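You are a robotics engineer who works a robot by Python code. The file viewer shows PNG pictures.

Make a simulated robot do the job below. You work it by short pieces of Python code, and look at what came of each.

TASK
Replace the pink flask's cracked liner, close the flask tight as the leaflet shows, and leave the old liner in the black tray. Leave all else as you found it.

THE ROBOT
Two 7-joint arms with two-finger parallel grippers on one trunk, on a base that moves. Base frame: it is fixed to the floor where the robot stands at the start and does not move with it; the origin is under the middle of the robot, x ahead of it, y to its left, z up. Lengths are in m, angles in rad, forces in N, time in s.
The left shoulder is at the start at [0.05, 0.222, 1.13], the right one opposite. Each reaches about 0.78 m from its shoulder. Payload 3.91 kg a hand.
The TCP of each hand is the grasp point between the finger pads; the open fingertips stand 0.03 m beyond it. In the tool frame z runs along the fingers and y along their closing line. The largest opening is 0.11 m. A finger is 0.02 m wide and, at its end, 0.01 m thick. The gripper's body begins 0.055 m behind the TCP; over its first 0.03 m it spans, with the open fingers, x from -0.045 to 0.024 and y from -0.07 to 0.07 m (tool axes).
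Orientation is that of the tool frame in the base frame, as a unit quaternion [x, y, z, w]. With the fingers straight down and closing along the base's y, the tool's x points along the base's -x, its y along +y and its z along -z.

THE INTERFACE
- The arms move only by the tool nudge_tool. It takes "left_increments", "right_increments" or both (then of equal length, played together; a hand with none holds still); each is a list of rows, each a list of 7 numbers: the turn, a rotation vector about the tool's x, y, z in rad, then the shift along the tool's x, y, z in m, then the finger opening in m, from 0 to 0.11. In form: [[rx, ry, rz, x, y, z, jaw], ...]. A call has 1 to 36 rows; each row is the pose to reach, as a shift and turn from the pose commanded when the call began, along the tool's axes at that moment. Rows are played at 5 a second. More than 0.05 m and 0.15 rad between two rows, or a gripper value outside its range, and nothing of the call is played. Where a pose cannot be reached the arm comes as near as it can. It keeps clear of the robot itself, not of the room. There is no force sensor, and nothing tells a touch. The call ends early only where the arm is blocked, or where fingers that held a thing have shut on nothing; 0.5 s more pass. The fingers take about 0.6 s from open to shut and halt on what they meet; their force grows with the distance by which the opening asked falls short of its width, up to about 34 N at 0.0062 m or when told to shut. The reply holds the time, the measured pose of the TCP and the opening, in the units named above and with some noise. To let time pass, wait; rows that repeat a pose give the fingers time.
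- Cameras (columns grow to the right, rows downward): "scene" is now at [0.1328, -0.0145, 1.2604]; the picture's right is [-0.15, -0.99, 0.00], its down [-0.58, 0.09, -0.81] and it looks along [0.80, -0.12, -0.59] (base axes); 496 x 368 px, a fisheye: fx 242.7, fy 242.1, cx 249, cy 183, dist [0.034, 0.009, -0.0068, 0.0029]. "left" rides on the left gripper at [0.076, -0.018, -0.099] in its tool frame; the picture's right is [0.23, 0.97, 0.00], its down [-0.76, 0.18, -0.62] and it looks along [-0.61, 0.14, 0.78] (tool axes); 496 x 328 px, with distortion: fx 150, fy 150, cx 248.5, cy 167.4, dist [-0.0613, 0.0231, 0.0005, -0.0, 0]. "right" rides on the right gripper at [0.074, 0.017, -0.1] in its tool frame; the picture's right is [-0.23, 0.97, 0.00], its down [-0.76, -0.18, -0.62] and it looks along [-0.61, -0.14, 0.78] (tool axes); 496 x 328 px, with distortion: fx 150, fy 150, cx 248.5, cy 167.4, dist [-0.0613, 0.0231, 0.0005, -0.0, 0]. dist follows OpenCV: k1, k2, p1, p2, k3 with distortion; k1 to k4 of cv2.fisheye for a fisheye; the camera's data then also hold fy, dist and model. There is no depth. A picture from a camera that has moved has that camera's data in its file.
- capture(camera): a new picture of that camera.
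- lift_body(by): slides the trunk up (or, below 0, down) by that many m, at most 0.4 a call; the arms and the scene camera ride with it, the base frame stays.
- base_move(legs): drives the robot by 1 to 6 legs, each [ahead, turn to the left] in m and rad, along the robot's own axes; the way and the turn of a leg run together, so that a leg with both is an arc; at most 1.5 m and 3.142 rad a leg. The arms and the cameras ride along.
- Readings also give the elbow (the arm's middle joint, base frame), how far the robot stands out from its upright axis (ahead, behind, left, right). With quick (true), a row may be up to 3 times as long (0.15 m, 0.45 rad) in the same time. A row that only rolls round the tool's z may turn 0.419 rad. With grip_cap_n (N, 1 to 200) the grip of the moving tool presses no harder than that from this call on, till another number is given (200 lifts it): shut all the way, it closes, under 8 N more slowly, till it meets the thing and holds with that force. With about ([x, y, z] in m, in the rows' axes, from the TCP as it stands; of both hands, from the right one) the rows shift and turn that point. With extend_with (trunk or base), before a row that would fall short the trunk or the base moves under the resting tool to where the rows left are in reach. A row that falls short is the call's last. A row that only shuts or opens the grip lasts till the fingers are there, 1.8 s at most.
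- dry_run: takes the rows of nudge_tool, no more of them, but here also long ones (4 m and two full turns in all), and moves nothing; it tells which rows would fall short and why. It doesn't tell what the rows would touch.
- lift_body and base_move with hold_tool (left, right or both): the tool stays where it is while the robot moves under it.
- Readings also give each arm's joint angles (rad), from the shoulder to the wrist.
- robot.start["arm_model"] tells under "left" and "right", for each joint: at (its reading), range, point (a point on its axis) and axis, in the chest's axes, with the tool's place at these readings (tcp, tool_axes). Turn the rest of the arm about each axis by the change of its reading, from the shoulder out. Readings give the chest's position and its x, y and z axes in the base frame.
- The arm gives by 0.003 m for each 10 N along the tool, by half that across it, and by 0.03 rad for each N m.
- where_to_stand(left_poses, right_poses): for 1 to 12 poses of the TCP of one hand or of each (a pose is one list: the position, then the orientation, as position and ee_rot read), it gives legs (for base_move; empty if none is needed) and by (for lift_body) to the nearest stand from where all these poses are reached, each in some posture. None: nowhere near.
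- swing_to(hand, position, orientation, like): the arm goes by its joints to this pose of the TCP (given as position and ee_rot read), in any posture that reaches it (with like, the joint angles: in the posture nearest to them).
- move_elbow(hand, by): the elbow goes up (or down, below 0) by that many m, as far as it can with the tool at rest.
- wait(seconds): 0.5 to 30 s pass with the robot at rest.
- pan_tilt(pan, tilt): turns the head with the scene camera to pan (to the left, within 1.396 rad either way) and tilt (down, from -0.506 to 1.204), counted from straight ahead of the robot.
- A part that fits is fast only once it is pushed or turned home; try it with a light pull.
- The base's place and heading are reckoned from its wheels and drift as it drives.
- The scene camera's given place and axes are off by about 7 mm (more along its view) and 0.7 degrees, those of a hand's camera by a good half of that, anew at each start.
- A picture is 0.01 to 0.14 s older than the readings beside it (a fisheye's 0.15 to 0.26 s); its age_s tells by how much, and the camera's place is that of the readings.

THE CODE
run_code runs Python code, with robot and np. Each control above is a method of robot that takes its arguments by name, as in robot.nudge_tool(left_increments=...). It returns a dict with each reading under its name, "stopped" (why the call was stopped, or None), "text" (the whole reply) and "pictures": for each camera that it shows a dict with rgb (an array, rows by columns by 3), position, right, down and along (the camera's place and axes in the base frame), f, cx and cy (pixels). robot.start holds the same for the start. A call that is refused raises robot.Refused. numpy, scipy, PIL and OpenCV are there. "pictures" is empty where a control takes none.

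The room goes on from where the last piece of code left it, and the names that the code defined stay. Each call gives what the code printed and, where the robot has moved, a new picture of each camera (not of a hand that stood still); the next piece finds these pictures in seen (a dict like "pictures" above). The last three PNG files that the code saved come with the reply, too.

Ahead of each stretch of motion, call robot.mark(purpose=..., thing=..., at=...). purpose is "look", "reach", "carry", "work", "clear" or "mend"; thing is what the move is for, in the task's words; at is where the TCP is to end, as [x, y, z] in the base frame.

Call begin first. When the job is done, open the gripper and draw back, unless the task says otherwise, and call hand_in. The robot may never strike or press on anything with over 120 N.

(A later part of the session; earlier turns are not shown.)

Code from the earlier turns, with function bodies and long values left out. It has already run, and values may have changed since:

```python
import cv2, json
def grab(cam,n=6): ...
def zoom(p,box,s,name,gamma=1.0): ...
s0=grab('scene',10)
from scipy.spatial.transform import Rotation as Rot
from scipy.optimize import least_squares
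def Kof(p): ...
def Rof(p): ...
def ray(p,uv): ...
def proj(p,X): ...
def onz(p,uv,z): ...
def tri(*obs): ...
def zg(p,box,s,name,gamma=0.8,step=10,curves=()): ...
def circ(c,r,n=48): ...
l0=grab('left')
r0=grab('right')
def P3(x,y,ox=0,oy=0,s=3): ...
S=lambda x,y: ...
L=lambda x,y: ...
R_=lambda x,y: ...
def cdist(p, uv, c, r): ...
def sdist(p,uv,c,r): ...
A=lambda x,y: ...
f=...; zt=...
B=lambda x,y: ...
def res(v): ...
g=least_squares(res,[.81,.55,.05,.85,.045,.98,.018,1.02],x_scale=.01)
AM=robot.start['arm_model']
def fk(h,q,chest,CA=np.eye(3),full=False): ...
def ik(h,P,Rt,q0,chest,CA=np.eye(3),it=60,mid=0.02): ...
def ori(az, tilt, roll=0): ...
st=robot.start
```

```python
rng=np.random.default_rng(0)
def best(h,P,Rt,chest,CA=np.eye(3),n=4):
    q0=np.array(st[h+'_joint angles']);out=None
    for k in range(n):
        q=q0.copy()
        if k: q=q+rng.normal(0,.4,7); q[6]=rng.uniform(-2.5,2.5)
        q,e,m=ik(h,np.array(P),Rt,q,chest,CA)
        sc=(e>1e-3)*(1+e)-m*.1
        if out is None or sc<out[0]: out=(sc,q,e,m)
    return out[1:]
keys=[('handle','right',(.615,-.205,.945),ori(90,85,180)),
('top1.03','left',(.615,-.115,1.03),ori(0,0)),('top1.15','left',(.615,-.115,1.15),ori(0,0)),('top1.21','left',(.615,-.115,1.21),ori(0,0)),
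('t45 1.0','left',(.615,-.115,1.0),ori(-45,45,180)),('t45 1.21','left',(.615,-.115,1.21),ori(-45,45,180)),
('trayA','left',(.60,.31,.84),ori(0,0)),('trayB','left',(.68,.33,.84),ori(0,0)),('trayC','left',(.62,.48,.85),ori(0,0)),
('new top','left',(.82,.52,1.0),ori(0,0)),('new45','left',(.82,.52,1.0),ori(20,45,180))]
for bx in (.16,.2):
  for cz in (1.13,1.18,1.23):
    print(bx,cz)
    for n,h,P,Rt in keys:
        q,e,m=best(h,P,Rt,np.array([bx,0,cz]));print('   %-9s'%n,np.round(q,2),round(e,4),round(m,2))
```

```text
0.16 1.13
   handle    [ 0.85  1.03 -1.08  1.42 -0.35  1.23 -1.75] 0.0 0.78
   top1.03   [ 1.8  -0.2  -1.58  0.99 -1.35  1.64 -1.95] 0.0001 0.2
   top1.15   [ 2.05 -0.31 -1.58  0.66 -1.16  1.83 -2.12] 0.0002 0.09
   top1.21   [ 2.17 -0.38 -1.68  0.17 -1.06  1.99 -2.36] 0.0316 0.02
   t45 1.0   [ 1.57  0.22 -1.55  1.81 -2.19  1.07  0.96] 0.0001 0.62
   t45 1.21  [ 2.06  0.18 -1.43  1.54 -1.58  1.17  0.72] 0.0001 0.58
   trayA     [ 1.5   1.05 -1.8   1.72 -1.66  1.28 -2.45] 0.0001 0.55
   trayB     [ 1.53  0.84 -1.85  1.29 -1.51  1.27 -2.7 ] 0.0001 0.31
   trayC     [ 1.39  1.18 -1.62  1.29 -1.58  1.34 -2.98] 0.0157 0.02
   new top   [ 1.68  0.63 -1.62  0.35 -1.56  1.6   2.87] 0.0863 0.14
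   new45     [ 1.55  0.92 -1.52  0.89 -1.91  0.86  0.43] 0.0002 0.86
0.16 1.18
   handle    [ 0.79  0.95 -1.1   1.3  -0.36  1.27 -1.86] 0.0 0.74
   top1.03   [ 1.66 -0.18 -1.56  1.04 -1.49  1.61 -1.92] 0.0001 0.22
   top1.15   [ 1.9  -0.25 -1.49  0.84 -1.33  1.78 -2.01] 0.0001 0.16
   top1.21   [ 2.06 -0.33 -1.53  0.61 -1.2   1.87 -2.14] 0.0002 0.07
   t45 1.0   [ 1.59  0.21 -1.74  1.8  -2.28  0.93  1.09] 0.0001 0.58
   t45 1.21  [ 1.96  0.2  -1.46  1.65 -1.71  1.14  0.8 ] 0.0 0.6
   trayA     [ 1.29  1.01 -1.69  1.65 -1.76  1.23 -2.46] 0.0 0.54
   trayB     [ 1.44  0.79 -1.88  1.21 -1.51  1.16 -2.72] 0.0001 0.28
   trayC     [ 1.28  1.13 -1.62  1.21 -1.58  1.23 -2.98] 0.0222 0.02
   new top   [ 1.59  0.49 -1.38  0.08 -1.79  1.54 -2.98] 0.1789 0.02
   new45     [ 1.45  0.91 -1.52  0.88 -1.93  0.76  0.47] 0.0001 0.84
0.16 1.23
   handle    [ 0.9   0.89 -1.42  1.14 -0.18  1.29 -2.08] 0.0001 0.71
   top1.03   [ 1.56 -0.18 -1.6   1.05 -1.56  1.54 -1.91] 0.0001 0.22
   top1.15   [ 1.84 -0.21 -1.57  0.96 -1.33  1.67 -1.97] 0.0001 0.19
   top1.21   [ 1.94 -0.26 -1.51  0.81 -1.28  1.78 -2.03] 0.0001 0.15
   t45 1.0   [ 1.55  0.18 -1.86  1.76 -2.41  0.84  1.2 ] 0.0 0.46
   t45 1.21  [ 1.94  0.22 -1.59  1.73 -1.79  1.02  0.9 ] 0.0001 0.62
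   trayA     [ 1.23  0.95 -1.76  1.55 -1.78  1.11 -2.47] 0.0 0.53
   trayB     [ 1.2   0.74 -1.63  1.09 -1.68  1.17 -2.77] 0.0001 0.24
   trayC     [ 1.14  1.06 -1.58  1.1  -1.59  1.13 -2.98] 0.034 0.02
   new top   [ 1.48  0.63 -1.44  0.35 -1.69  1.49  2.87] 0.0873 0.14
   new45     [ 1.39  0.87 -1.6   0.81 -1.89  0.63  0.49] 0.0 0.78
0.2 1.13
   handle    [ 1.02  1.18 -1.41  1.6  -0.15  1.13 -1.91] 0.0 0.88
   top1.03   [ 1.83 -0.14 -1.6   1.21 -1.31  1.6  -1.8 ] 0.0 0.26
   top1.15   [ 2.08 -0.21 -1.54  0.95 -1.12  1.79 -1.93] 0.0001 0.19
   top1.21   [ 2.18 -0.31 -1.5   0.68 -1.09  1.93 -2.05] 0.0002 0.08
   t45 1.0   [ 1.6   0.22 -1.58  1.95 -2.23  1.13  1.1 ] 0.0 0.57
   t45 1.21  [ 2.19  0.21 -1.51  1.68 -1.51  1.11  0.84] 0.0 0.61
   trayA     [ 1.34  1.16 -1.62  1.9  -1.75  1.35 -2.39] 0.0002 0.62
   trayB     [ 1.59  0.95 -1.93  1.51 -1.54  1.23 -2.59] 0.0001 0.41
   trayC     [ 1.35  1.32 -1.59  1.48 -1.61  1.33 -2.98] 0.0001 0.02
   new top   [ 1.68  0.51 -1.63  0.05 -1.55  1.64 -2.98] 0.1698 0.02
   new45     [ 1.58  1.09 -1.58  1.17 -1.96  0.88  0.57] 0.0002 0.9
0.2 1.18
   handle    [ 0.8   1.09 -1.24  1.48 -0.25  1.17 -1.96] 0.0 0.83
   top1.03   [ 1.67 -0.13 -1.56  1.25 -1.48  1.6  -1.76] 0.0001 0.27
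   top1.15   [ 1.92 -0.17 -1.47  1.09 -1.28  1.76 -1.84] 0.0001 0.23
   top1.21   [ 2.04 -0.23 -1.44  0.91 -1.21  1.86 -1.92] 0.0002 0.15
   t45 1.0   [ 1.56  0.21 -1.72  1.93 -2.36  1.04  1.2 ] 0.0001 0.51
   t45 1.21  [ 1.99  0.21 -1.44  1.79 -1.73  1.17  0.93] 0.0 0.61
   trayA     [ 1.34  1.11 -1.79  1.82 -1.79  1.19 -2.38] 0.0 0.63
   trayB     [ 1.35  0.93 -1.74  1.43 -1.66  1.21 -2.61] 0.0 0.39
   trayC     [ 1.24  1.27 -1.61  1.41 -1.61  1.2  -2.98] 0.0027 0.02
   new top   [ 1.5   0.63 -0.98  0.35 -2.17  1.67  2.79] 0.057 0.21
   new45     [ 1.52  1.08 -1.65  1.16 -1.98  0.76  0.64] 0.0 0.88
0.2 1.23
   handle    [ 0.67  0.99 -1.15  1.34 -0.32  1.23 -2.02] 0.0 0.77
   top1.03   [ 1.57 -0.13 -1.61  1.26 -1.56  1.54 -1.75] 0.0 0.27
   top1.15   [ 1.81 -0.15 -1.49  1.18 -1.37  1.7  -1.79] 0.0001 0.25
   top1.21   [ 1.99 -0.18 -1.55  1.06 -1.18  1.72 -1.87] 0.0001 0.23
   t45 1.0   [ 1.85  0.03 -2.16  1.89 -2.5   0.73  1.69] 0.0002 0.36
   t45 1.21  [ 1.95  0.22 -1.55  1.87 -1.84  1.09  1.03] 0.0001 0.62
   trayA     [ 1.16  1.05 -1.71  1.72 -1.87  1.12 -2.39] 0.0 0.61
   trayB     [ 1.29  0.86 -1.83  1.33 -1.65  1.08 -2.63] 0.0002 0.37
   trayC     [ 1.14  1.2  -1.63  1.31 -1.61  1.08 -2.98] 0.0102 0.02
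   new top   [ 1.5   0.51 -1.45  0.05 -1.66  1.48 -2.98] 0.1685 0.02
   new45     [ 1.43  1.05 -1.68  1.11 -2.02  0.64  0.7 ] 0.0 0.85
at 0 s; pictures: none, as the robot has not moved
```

```python
robot.mark(purpose='reach',thing='pink flask',at=[0.624,0.097,1.094])
st=robot.lift_body(by=0.06)
sA=grab('scene',6);lA=grab('left');rA=grab('right');stA=st
st=robot.base_move(legs=[[0.19,0.0]]);print(st['text'])
s1=grab('scene',10);l1=grab('left');r1=grab('right');st1=st
zg(s1,(0,0,496,368),3,'a.png',step=20)
zg(s1,(185,100,385,330),6,'b.png')
```

```text
clock: 2.7
left_position: [0.6253, 0.0947, 1.0933]
left_ee_rot: [0.0, 1.0, 0.0, -0.001]
left_width: 0.1101
left_joint angles: [1.688, 0.525, -1.419, 1.716, -1.438, 1.763, -1.93]
left_elbow: [0.5031, 0.3535, 1.2287]
right_position: [0.5318, -0.2204, 1.1432]
right_ee_rot: [0.001, 1.0, 0.0, -0.002]
right_width: 0.1099
right_joint angles: [1.597, 0.958, -1.061, 2.114, -1.262, 2.011, -1.911]
right_elbow: [0.4264, -0.4543, 1.2057]
trunk travel left (down, up): [-0.435, 0.048]
robot x, y, heading: [0.1903, -0.0021, 0.002]
stands out: [0.48, 0.293, 0.417, 0.524]
chest position: [0.194, -0.001, 1.1931]
chest axes: [[1.0, -0.0011, -0.0025], [0.0011, 1.0, 0.0], [0.0025, 0.0, 1.0]]
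head pan, tilt: [-0.155, 0.634]
at 3 s; pictures: scene, right, left, a.png, b.png
```

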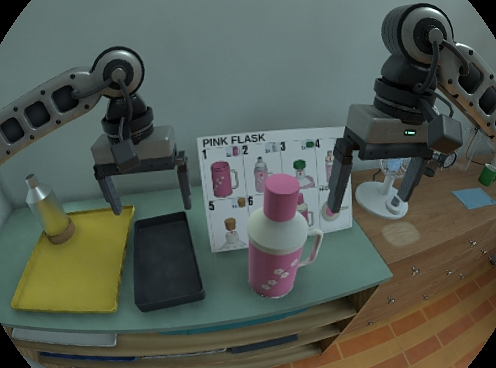

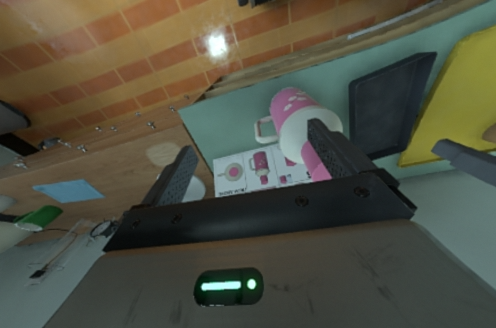

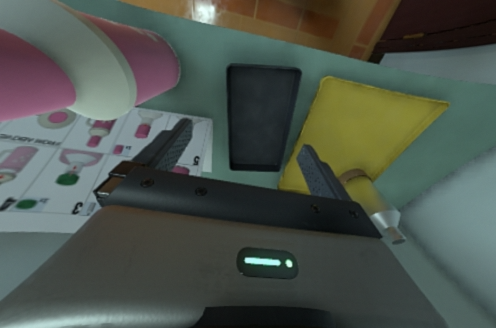

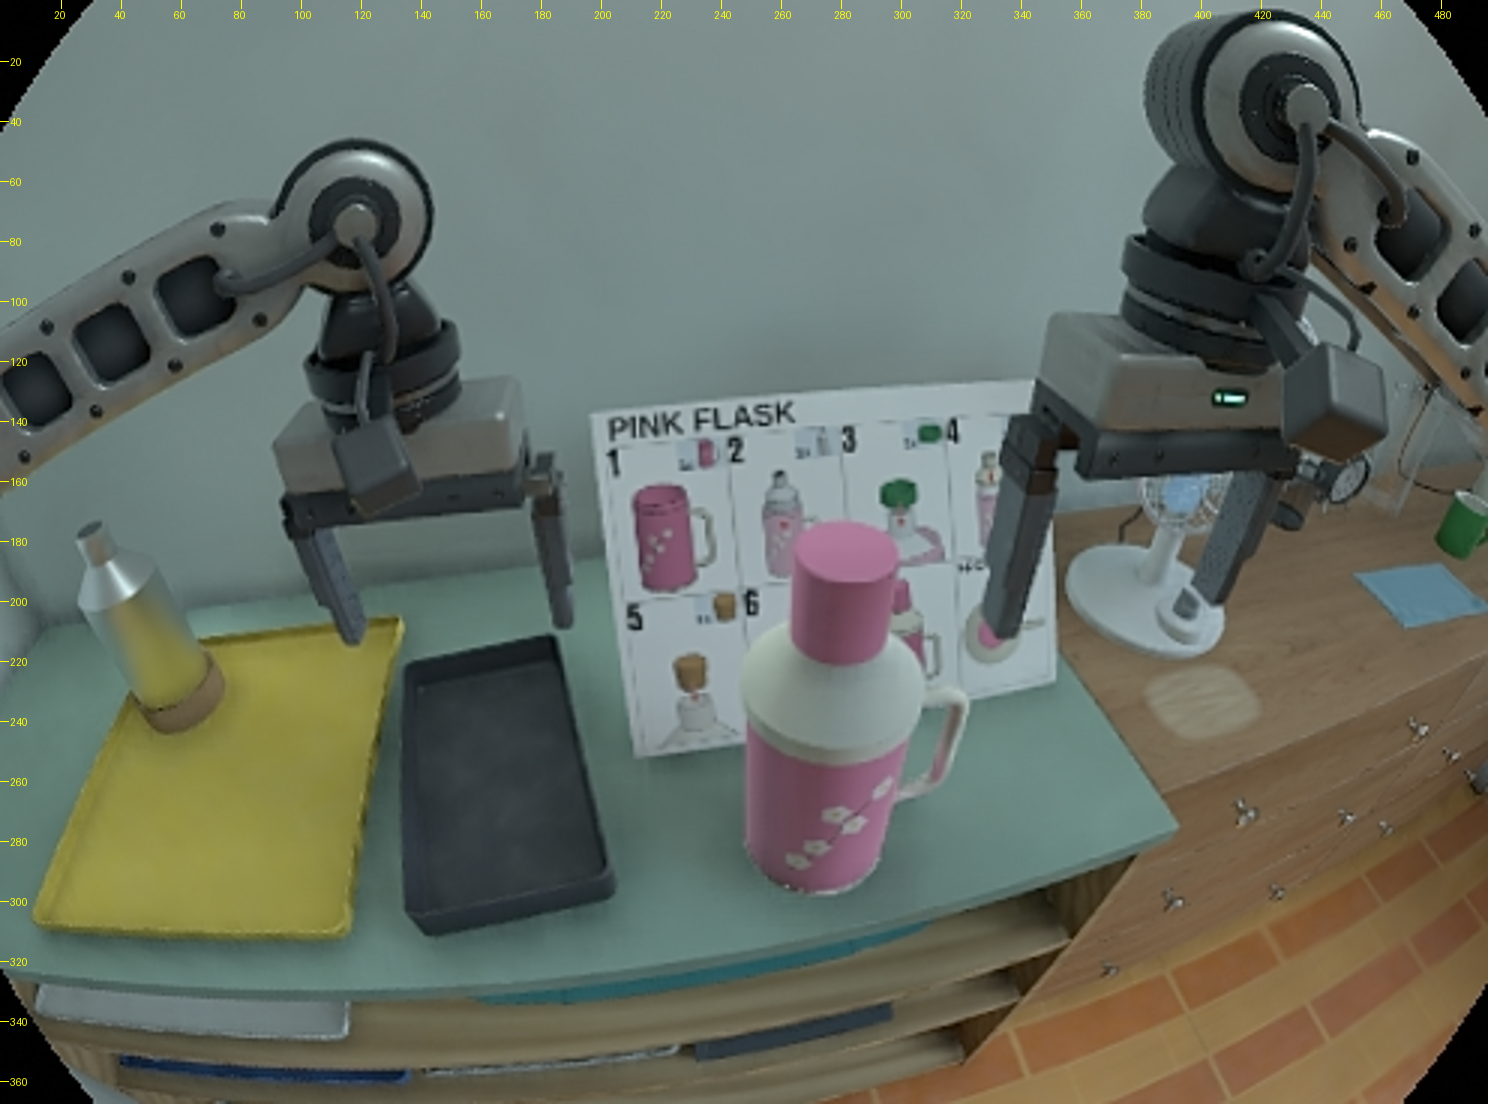

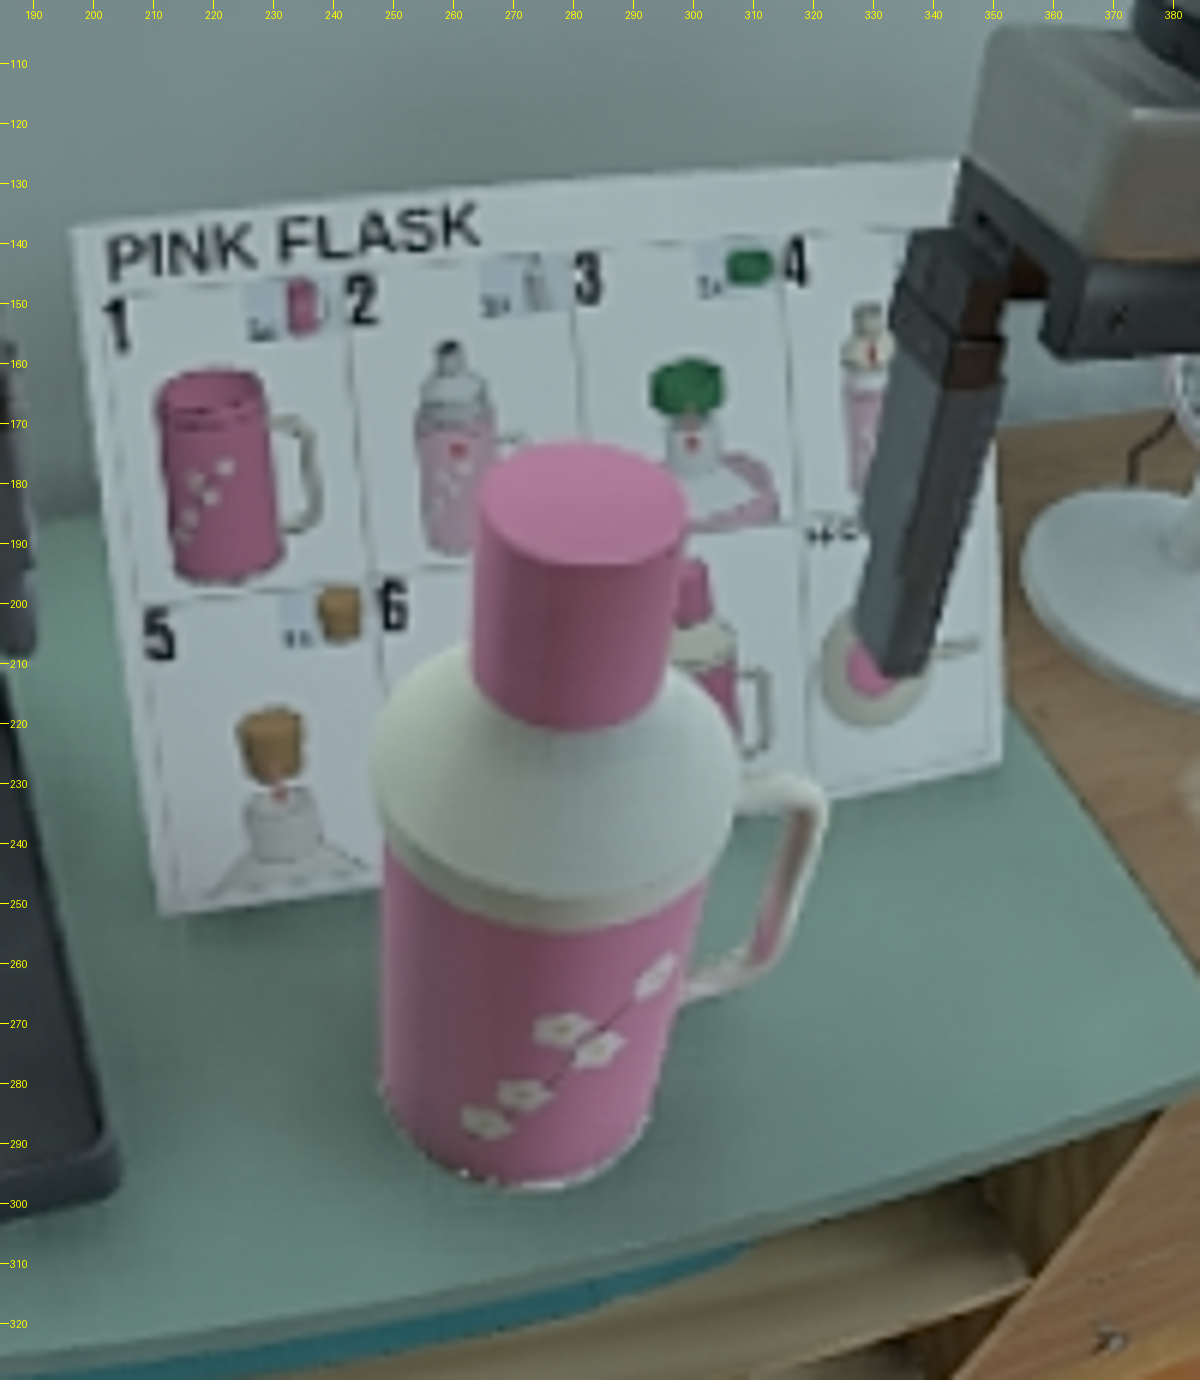

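```python
l1=grab('left',12);r1=grab('right',12)
zg(l1,(0,0,250,240),6,'a.png')
zg(l1,(210,40,470,260),6,'b.png')
zg(r1,(170,20,496,210),5,'c.png')
```

```text
at 3 s; pictures: a.png, b.png, c.png
```

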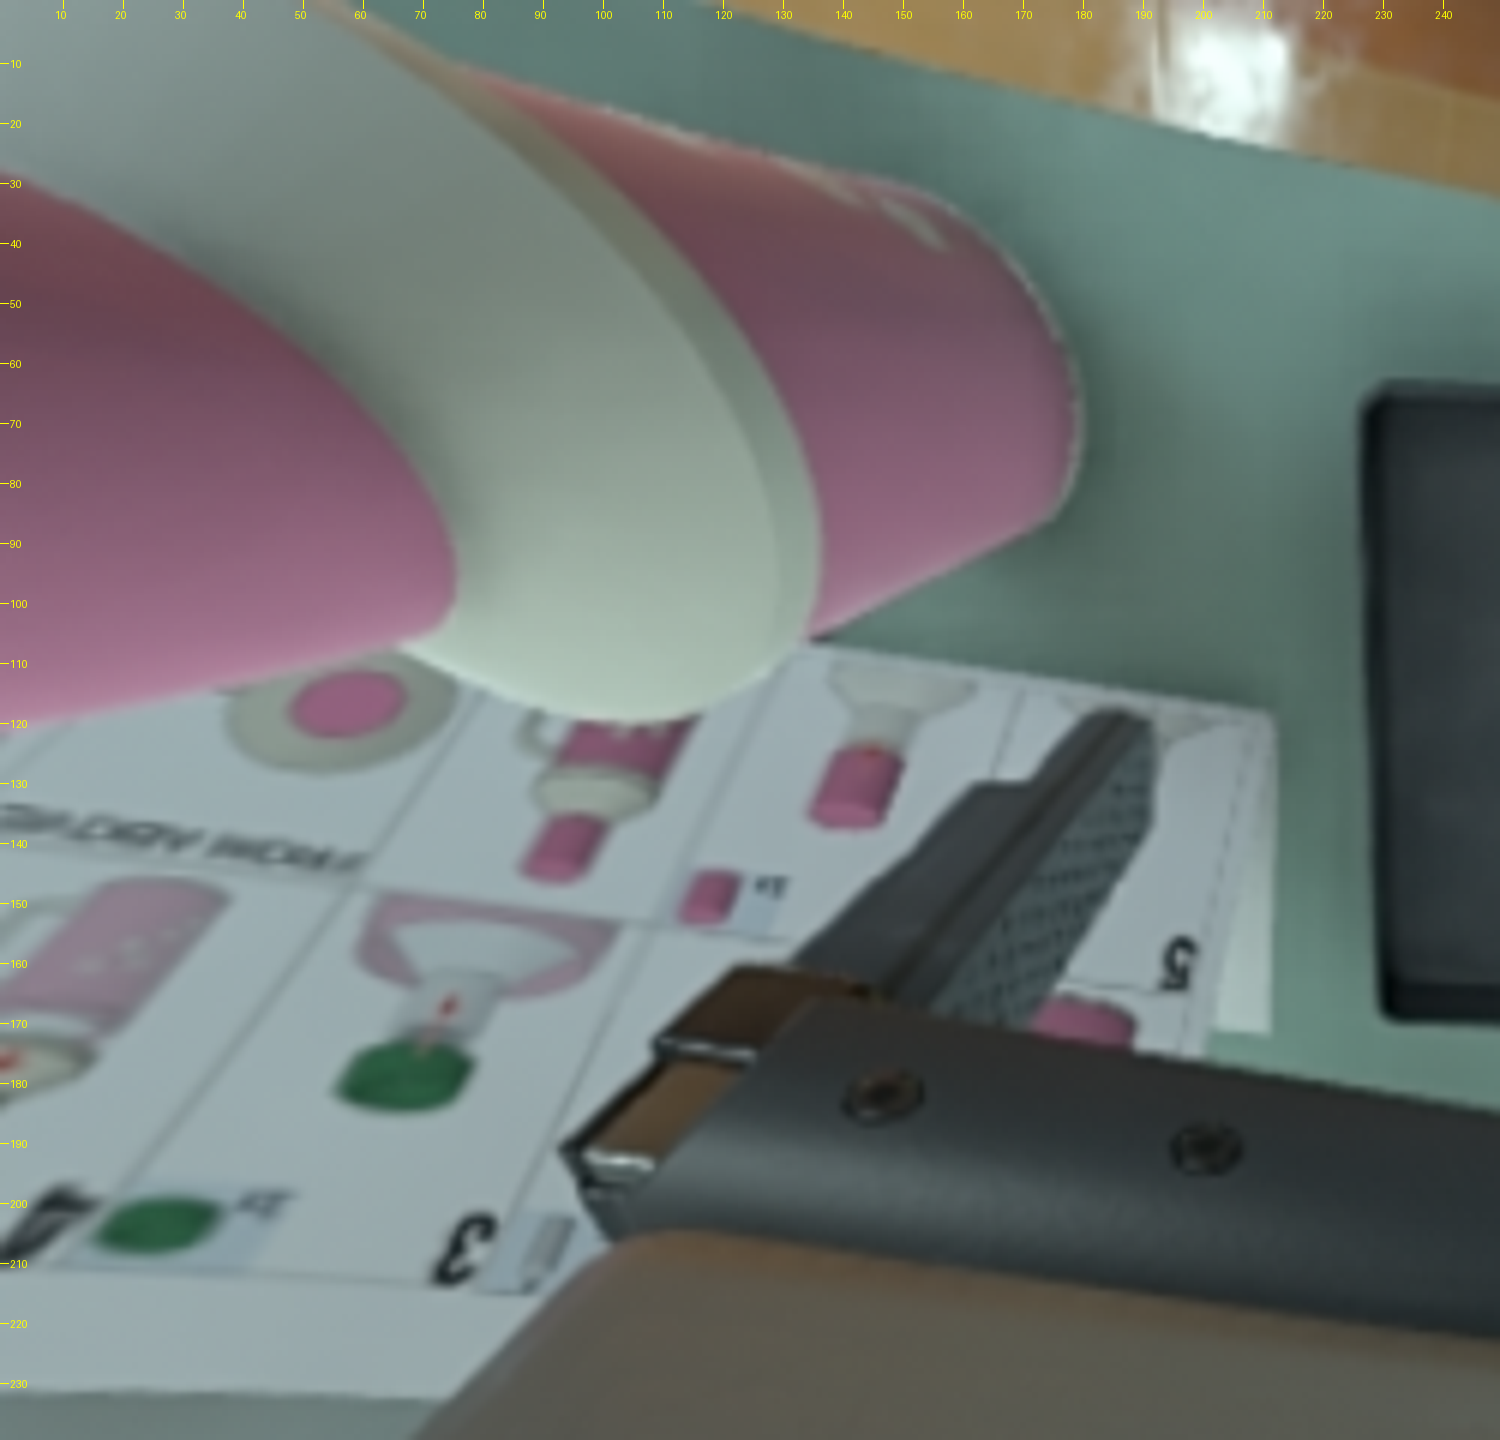

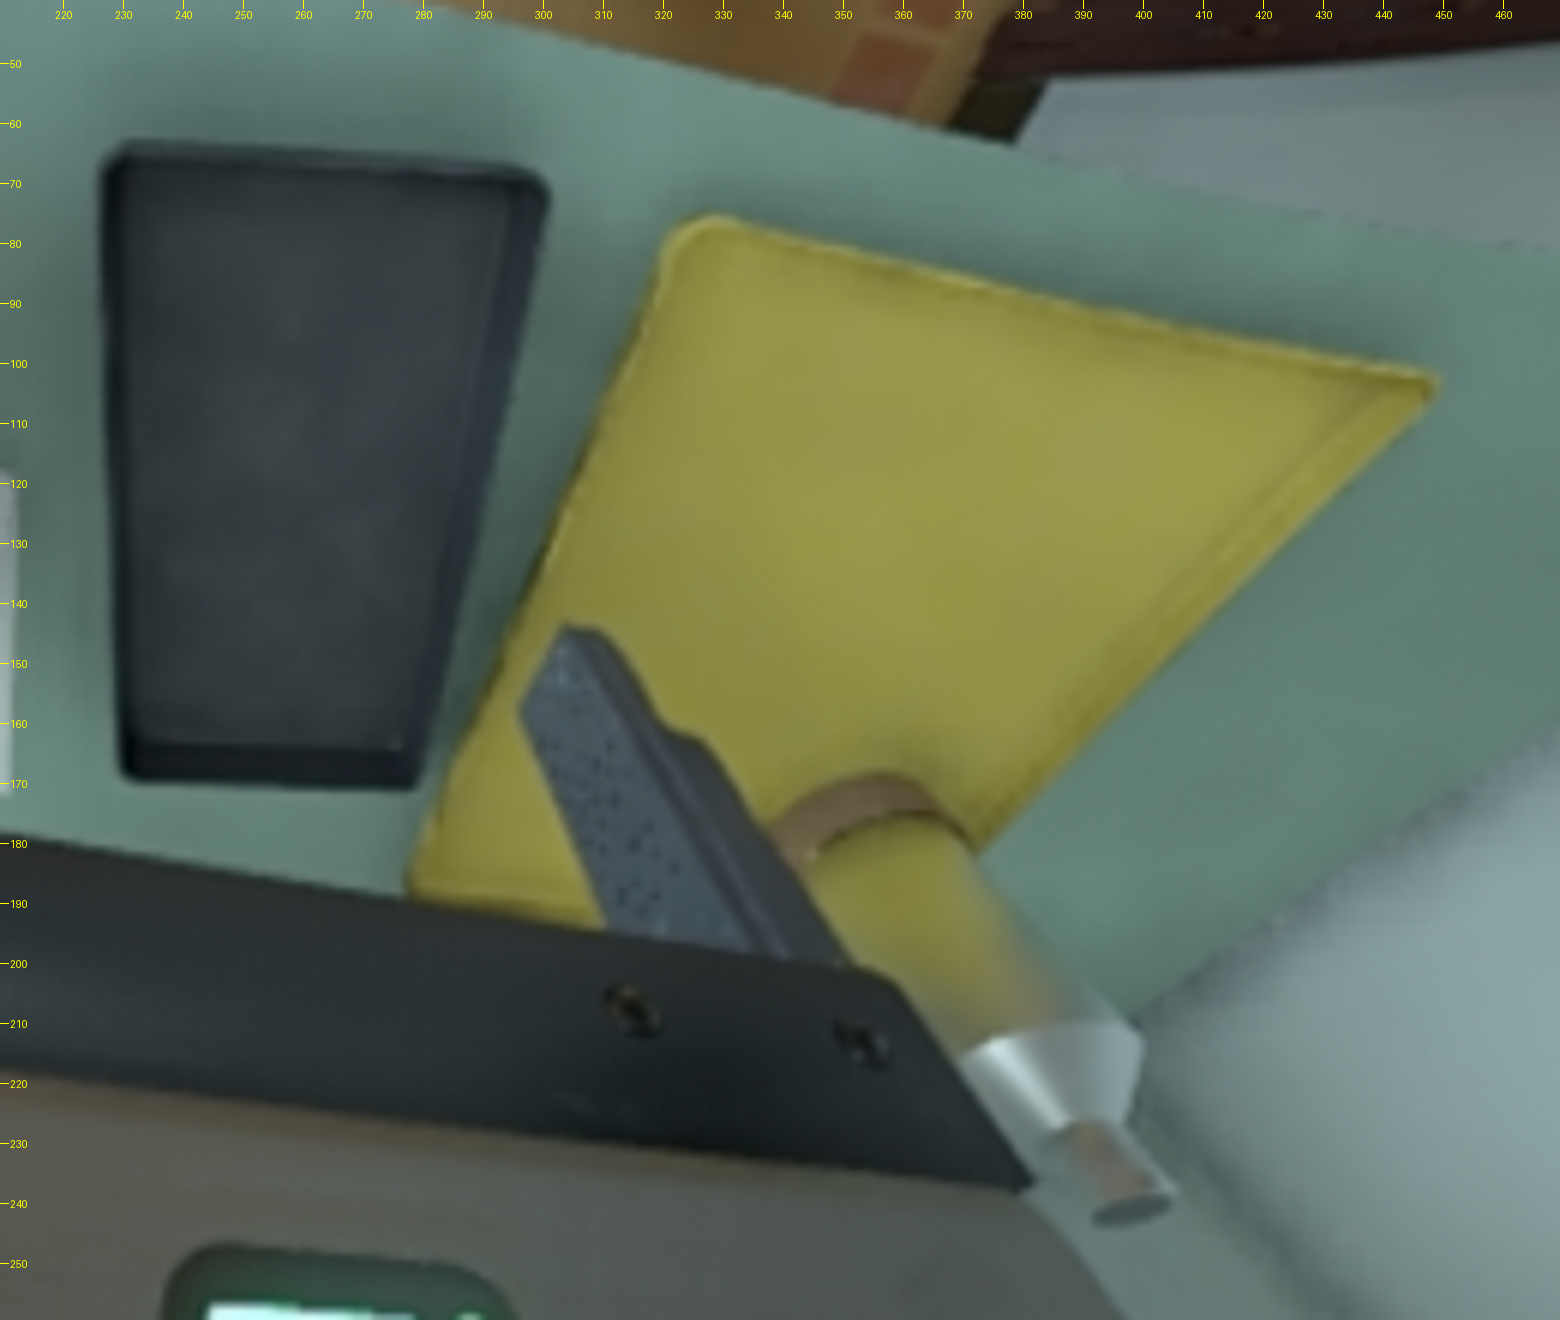

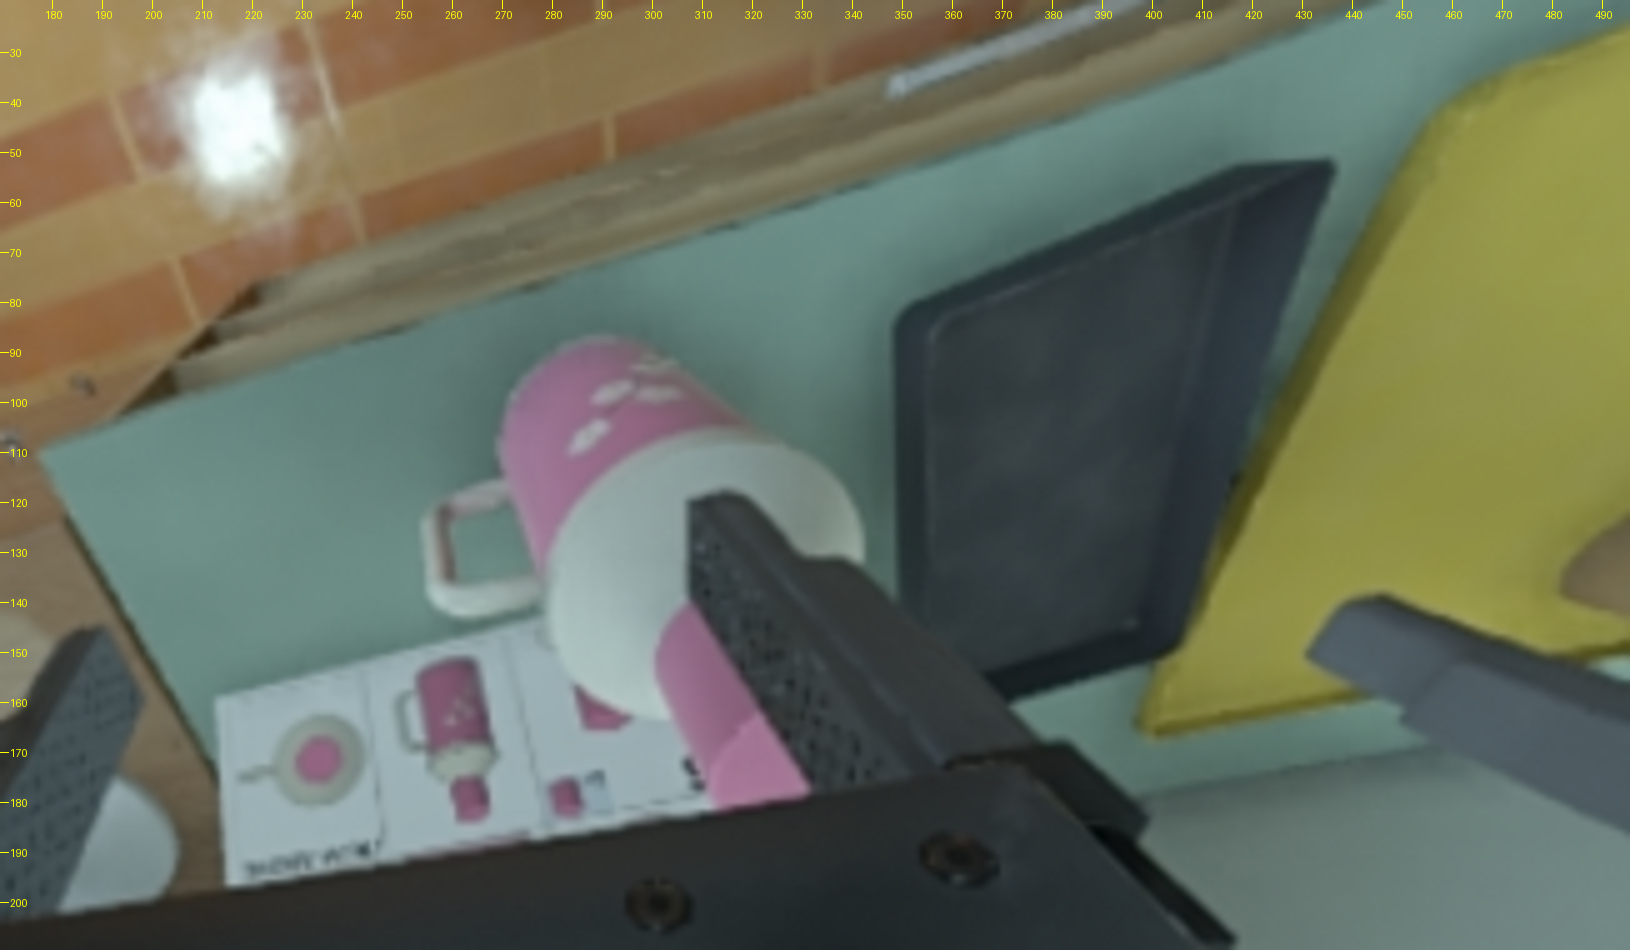

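```python
for p_,c_,e_ in [(s0,'s',0),(l0,'l',0),(r0,'r',0),(s1,'s',1),(l1,'l',1),(r1,'r',1)]: p_['cam']=c_;p_['ep']=e_
def pose(st,h): return np.array(st[h+'_position']),Rot.from_quat(st[h+'_ee_rot']).as_matrix()
V={}; PRI={}; OBS=[]
def var(n,v,sd=None):
    V[n]=np.array(v,float).reshape(-1)
    if sd is not None: PRI[n]=(V[n].copy(),np.array(sd,float))
var('cs',np.zeros(6),[.004,.004,.007,.008,.008,.008]);var('cl',np.zeros(6),[.0025,.0025,.004,.005,.005,.005]);var('cr',np.zeros(6),[.0025,.0025,.004,.005,.005,.005])
var('b0',np.zeros(3),[.004,.003,.006])
def cor(p,W=None):
    W=W or V; c=W['c'+p['cam']];R0=Rof(p);q=dict(p)
    R1=R0@Rot.from_rotvec(c[3:]).as_matrix();pos=np.array(p['position'])+R0@c[:3]
    if p['ep']==0:
        Z=Rot.from_rotvec([0,0,W['b0'][2]]).as_matrix();R1=Z@R1;pos=Z@pos+[W['b0'][0],W['b0'][1],0]
    q['position']=pos;q['right'],q['down'],q['along']=R1.T;return q
def nray(p,uvs): return (ray(p,uvs).reshape(-1,3))@Rof(p)
def o_pt(p,uv,fX,sd=.7,tag=''):
    n=nray(p,[uv])[0];n=n/np.linalg.norm(n);e1=np.cross([0,1,0],n);e1/=np.linalg.norm(e1);e2=np.cross(n,e1)
    def f(W,C):
        q=C(p);v=(fX(W)-q['position'])@Rof(q);v=v/np.linalg.norm(v);return np.array([v@e1,v@e2])*p['f']/sd
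    OBS.append((tag,f))
def o_circ(p,uvs,fc,sd=.5,tag=''):
    n=nray(p,uvs);t=np.linspace(0,2*np.pi,720,endpoint=False);U=np.c_[np.cos(t),np.sin(t),0*t];T=np.c_[-np.sin(t),np.cos(t),0*t]
    def f(W,C):
        q=C(p);x,y,z,r=fc(W);d=n@Rof(q).T;Pp=np.array([x,y,z])+r*U-q['position'];Pp/=np.linalg.norm(Pp,axis=1)[:,None]
        k=(d@Pp.T).argmax(1);N=np.cross(Pp[k],T[k]);N/=np.linalg.norm(N,axis=1)[:,None]
        return (N*d).sum(1)*p['f']/sd
    OBS.append((tag,f))
def o_sil(p,uvs,fc,sd=.5,tag=''):
    n=nray(p,uvs)
    def f(W,C):
        q=C(p);x,y,r=fc(W);d=n@Rof(q).T;hn=np.linalg.norm(d[:,:2],axis=1);h=d[:,:2]/hn[:,None];v=np.array([x,y])-q['position'][:2]
        return (np.abs(h[:,0]*v[1]-h[:,1]*v[0])-r)/((h@v)/hn)*p['f']/sd
    OBS.append((tag,f))
def solve(show=True,only=None):
    ks=[k for k in V if only is None or k in only];sz=np.cumsum([0]+[len(V[k]) for k in ks])
    def un(x): return {**V,**{k:x[sz[i]:sz[i+1]] for i,k in enumerate(ks)}}
    def parts(x):
        W=un(x);cache={}
        def C(p):
            if id(p) not in cache: cache[id(p)]=cor(p,W)
            return cache[id(p)]
        return [f(W,C) for _,f in OBS]+[(W[k]-m)/s for k,(m,s) in PRI.items()]
    f=least_squares(lambda x:np.concatenate(parts(x)),np.concatenate([V[k] for k in ks]),x_scale=.005,loss='soft_l1',f_scale=1.5,max_nfev=25)
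    V.update(un(f.x));sd=np.sqrt(np.abs(np.diag(np.linalg.pinv(f.jac.T@f.jac))))
    if show:
        for i,k in enumerate(ks): print(k,V[k],'+-',np.round(sd[sz[i]:sz[i+1]]*1000,1))
        for (t,_),r in zip(OBS,parts(f.x)):
            if np.abs(r).max()>2: print('  res',t,np.round(r,1))
def Z(ox,oy,s): return lambda *pts:[np.array(P3(x,y,ox,oy,s)) for x,y in pts]
var('F',[.62,-.117]);var('zt',.805);var('cup',[1.085,1.025,.03]);var('sh',[.988,.973,.059]);var('body',[.055,.058])
cupT=lambda W:(*W['F'],W['cup'][0],W['cup'][2]);cupB=lambda W:(*W['F'],W['cup'][1],W['cup'][2]);cupS=lambda W:(*W['F'],W['cup'][2])
shT=lambda W:(*W['F'],W['sh'][0],W['sh'][2]);shB=lambda W:(*W['F'],W['sh'][1],W['sh'][2]);bodS=lambda W:(*W['F'],W['body'][0]);basC=lambda W:(*W['F'],W['zt'][0],W['body'][1])
z=Z(220,95,9)
o_circ(s0,z((249,143),(497,143),(375,180),(375,97)),cupT,tag='s0cupT');o_circ(s0,z((370,413)),cupB);o_circ(s0,z((136,510),(591,510),(365,612)),shT);o_circ(s0,z((365,666)),shB)
o_sil(s0,z((158,630),(566,630),(166,1010),(533,1010)),bodS);o_circ(s0,z((370,1168),(172,1085),(523,1095)),basC,tag='s0base')
z=Z(185,100,6)
o_circ(s1,z((477,497),(689,508),(585,564),(580,442)),cupT,tag='s1cupT');o_circ(s1,z((575,731)),cupB);o_sil(s1,z((473,620),(673,620)),cupS)
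o_circ(s1,z((371,760),(740,770),(560,899)),shT,tag='s1shT');o_circ(s1,z((560,930)),shB)
o_sil(s1,z((384,900),(383,1040),(701,900),(667,1050)),bodS,tag='s1bod');o_circ(s1,z((540,1191),(400,1135),(640,1140)),basC,tag='s1base')
z=Z(0,0,6)
o_circ(l1,z((100,211),(300,340),(420,470),(457,570)),cupB,tag='l1cupB');o_sil(l1,z((100,708),(350,654)),cupS,tag='l1cupS')
o_circ(l1,z((600,226),(740,420),(779,570),(620,722),(500,693)),shT,tag='l1shT');o_circ(l1,z((640,205),(770,385),(821,550)),shB,tag='l1shB')
o_sil(l1,z((560,91),(800,153),(860,613),(1020,533)),bodS,tag='l1bod');o_circ(l1,z((1000,240),(1070,345),(1084,440)),basC,tag='l1base')
z=Z(170,20,5)
o_circ(r1,z((548,600),(600,700),(862,530),(830,468)),shT,tag='r1shT');o_circ(r1,z((600,335),(520,372),(497,430)),basC,tag='r1base')
o_sil(r1,z((520,535),(710,390)),bodS,tag='r1bod');o_sil(r1,z((670,712),(700,777)),cupS,tag='r1cupS');o_circ(r1,z((668,622)),cupB,tag='r1cupB');o_circ(r1,z((730,737)),cupT,tag='r1cupT')
def tip(p,uv,st,h,loc,sd=1.,tag='tip'):
    P,Rm=pose(st,h);X=P+Rm@np.array(loc);o_pt(p,uv,lambda W:X,sd,tag)
tip(l1,Z(210,40,6)((562,625))[0],st1,'left',[.01,.055,.03],1.5);tip(l1,Z(210,40,6)((518,710))[0],st1,'left',[-.01,.055,.03],1.5)
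tip(l1,Z(0,0,6)((1155,720))[0],st1,'left',[.01,-.055,.03],1.5);tip(l1,Z(0,0,6)((1155,825))[0],st1,'left',[-.01,-.055,.03],1.5)
for xy,loc in [((688,500),[.01,.055,.03]),((688,595),[-.01,.055,.03]),((102,627),[.01,-.055,.03]),((143,700),[-.01,-.055,.03])]: tip(r1,z(xy)[0],st1,'right',loc,1.5,'rtip')
zs=Z(0,0,3)
tip(s1,zs((354,645))[0],st1,'left',[.01,.06,.03],1,'stipL+');tip(s1,zs((564,630))[0],st1,'left',[.01,-.06,.03],1,'stipL-')
tip(s1,zs((1006,639))[0],st1,'right',[.01,.06,.03],1,'stipR+');tip(s1,zs((1217,604))[0],st1,'right',[.01,-.06,.03],1,'stipR-')
def point(n,obs,ztab=False,sd=.8):
    X=tri(*obs)[0]
    if ztab: var(n,X[:2]);fX=lambda W:np.r_[W[n],W['zt']]
    else: var(n,X);fX=lambda W:W[n]
    for p,uv in obs:o_pt(p,uv,fX,sd,n)
zl=Z(210,40,6);zb=Z(185,100,6);za=Z(0,0,6)
point('corner',[S(1107,461),R_(601,516),(s1,zs((1178,826))[0]),(r1,z((38,455))[0])],True)
point('leafBR',[S(996,352),(s1,zb((1002,762))[0]),(r1,z((215,698))[0])])
point('leafBL',[S(622,397),(s1,zb((160,917))[0]),(l1,za((1275,712))[0])])
point('leafTL',[S(593,103),(s1,zb((70,228))[0])])
point('green',[(s0,A(568,212)),(s1,zb((687,388))[0]),(l1,za((404,1075))[0])],sd=.5)
point('green2',[(s0,A(645,69)),(s1,zb((749,267))[0]),(l1,za((157,1225))[0])],sd=.5)
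point('pinkdot',[S(937,299),(l1,za((348,704))[0]),(r1,z((318,759))[0])],sd=.5)
point('fl5',[(s0,A(497,788)),(s1,zb((656,976))[0]),(r1,z((589,436))[0])],sd=.5)
point('fl3',[(s0,A(429,899)),(s1,zb((597,1050))[0]),(r1,z((612,391))[0]),L(362,453),R_(904,537)],sd=.5)
point('fl4',[(s0,A(379,852)),(s1,zb((564,1029))[0]),(r1,z((658,394))[0]),L(370,472)],sd=.5)
point('yFL',[S(72,546),(s1,zs((33,915))[0]),(l1,zl((1440,378))[0])],sd=1.2)
point('yBR',[(s1,zs((402,619))[0]),(l1,zl((405,897))[0]),(r1,z((1140,737))[0])],sd=1.2)
point('ntop',[(s1,zs((90,529))[0]),(l1,zl((1132,1210))[0])])
import time;t=time.time();solve();print(time.time()-t)
```

```text
cs [ 0.0039  0.0062 -0.0034  0.0033 -0.0016  0.0002] +- [1.7 1.8 1.8 3.8 3.6 3. ]
cl [-0.0013  0.0083 -0.0004 -0.0051  0.0023 -0.0002] +- [1.  1.  1.6 3.5 3.9 3.3]
cr [ 0.0003  0.0009  0.0069 -0.0113  0.0039  0.0056] +- [1.1 1.1 1.7 4.7 4.1 3.9]
b0 [ 0.0065 -0.0008 -0.0002] +- [1.7 1.9 2.9]
F [ 0.6213 -0.1198] +- [1.4 0.9]
zt [0.8021] +- [4.1]
cup [1.0883 1.0282 0.029 ] +- [1.7 2.  0.3]
sh [0.9902 0.9756 0.0581] +- [2.1 2.3 0.4]
body [0.055  0.0565] +- [0.5 1.1]
corner [ 0.553  -0.4357] +- [2.7 3.6]
leafBR [ 0.7449 -0.4011  0.8005] +- [7.8 6.2 9.1]
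leafBL [0.7171 0.0191 0.8091] +- [4.3 1.7 6.2]
leafTL [0.8619 0.0263 1.069 ] +- [16.9  2.4  7. ]
green [ 0.8342 -0.2342  0.9833] +- [4.6 2.9 3.6]
green2 [ 0.8633 -0.269   1.027 ] +- [5.1 3.3 3.3]
pinkdot [ 0.7704 -0.3264  0.8601] +- [4.  3.1 4.6]
fl5 [ 0.5743 -0.1465  0.9283] +- [1.9 1.2 3.1]
fl3 [ 0.5694 -0.1289  0.898 ] +- [1.8 1.2 3. ]
fl4 [ 0.569  -0.1146  0.915 ] +- [1.9 1.2 3. ]
yFL [0.5432 0.5865 0.8194] +- [ 5.6 12.4  9.4]
yBR [0.9318 0.275  0.8141] +- [17.1 10.4 15.8]
ntop [0.8259 0.5184 1.0366] +- [13.7 17.8  8.3]
  res s1cupT [ 0.3 -0.6 -2.1  0.5]
  res stipL- [ 0.3 -2.6]
  res stipR+ [-1.8 -2.5]
  res stipR- [-2.8 -1.5]
  res fl3 [-0.3 -3.2]
  res fl4 [-1.1 -3.5]
2.376507520675659
at 3 s; pictures: none, as the robot has not moved
```

```python
S1,L1,R1,S0=cor(s1),cor(l1),cor(r1),cor(s0)
F=V['F']
def onplane(p,uv,c,phi):
    n=np.array([-np.sin(phi),np.cos(phi),0]);d=ray(p,uv);o=p['position'];X=o+d*((np.r_[c[:2],0]-o)@n)/(d@n)
    return np.array([(X[:2]-c[:2])@[np.cos(phi),np.sin(phi)],X[2]])
for phi in (-100,-95,-90,-85,-80):
    ph=np.radians(phi)
    print(phi,'bar',onplane(S1,zb((795,880))[0],F,ph),onplane(S0,A(687,740),F,ph),onplane(R1,z((438,555))[0],F,ph),
      'top',onplane(S1,zb((760,793))[0],F,ph),onplane(S0,A(625,587),F,ph),onplane(R1,z((500,599))[0],F,ph),
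      'bot',onplane(S1,zb((715,982))[0],F,ph),onplane(S0,A(590,908),F,ph),onplane(R1,z((480,499))[0],F,ph))
def fingers(st,h):
    P,Rm=pose(st,h);w=st[h+'_width']/2;o=[]
    for s_ in (1,-1):
        for x in (-.01,.01):
            for y in (w,w+.01):
                for zz in (.03,.02,.01,0): o.append(P+Rm@[x,s_*y,zz])
    return np.array(o)
zg(S1,(310,150,430,230),10,'a.png',curves=[fingers(st1,'right')])
zg(S1,(90,150,210,230),10,'b.png',curves=[fingers(st1,'left')])
zg(l1,(140,100,350,210),6,'c.png',curves=[fingers(st1,'left')])
```

```text
-100 bar [0.0887 0.9261] [0.0922 0.9147] [0.0975 0.9438] top [0.0678 0.972 ] [0.0701 0.964 ] [0.0759 0.9851] bot [0.0699 0.8651] [0.07   0.8541] [0.0737 0.8837]
-95 bar [0.0925 0.9161] [0.0943 0.9091] [0.0971 0.9259] top [0.0703 0.9653] [0.0714 0.9603] [0.0746 0.9733] bot [0.0725 0.856 ] [0.0714 0.849 ] [0.0724 0.8677]
-90 bar [0.0974 0.905 ] [0.0973 0.9031] [0.0975 0.9081] top [0.0736 0.9579] [0.0734 0.9565] [0.0739 0.9618] bot [0.0759 0.8461] [0.0733 0.8438] [0.0717 0.8521]
-85 bar [0.1038 0.8926] [0.1012 0.8968] [0.0986 0.8899] top [0.0778 0.9498] [0.076  0.9524] [0.0738 0.9504] bot [0.0803 0.8351] [0.076  0.8382] [0.0715 0.8368]
-80 bar [0.1119 0.8784] [0.1064 0.8898] [0.1006 0.8712] top [0.0832 0.9407] [0.0795 0.948 ] [0.0743 0.9389] bot [0.086  0.8227] [0.0795 0.8321] [0.0718 0.8214]
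at 3 s; pictures: a.png, b.png, c.png
```

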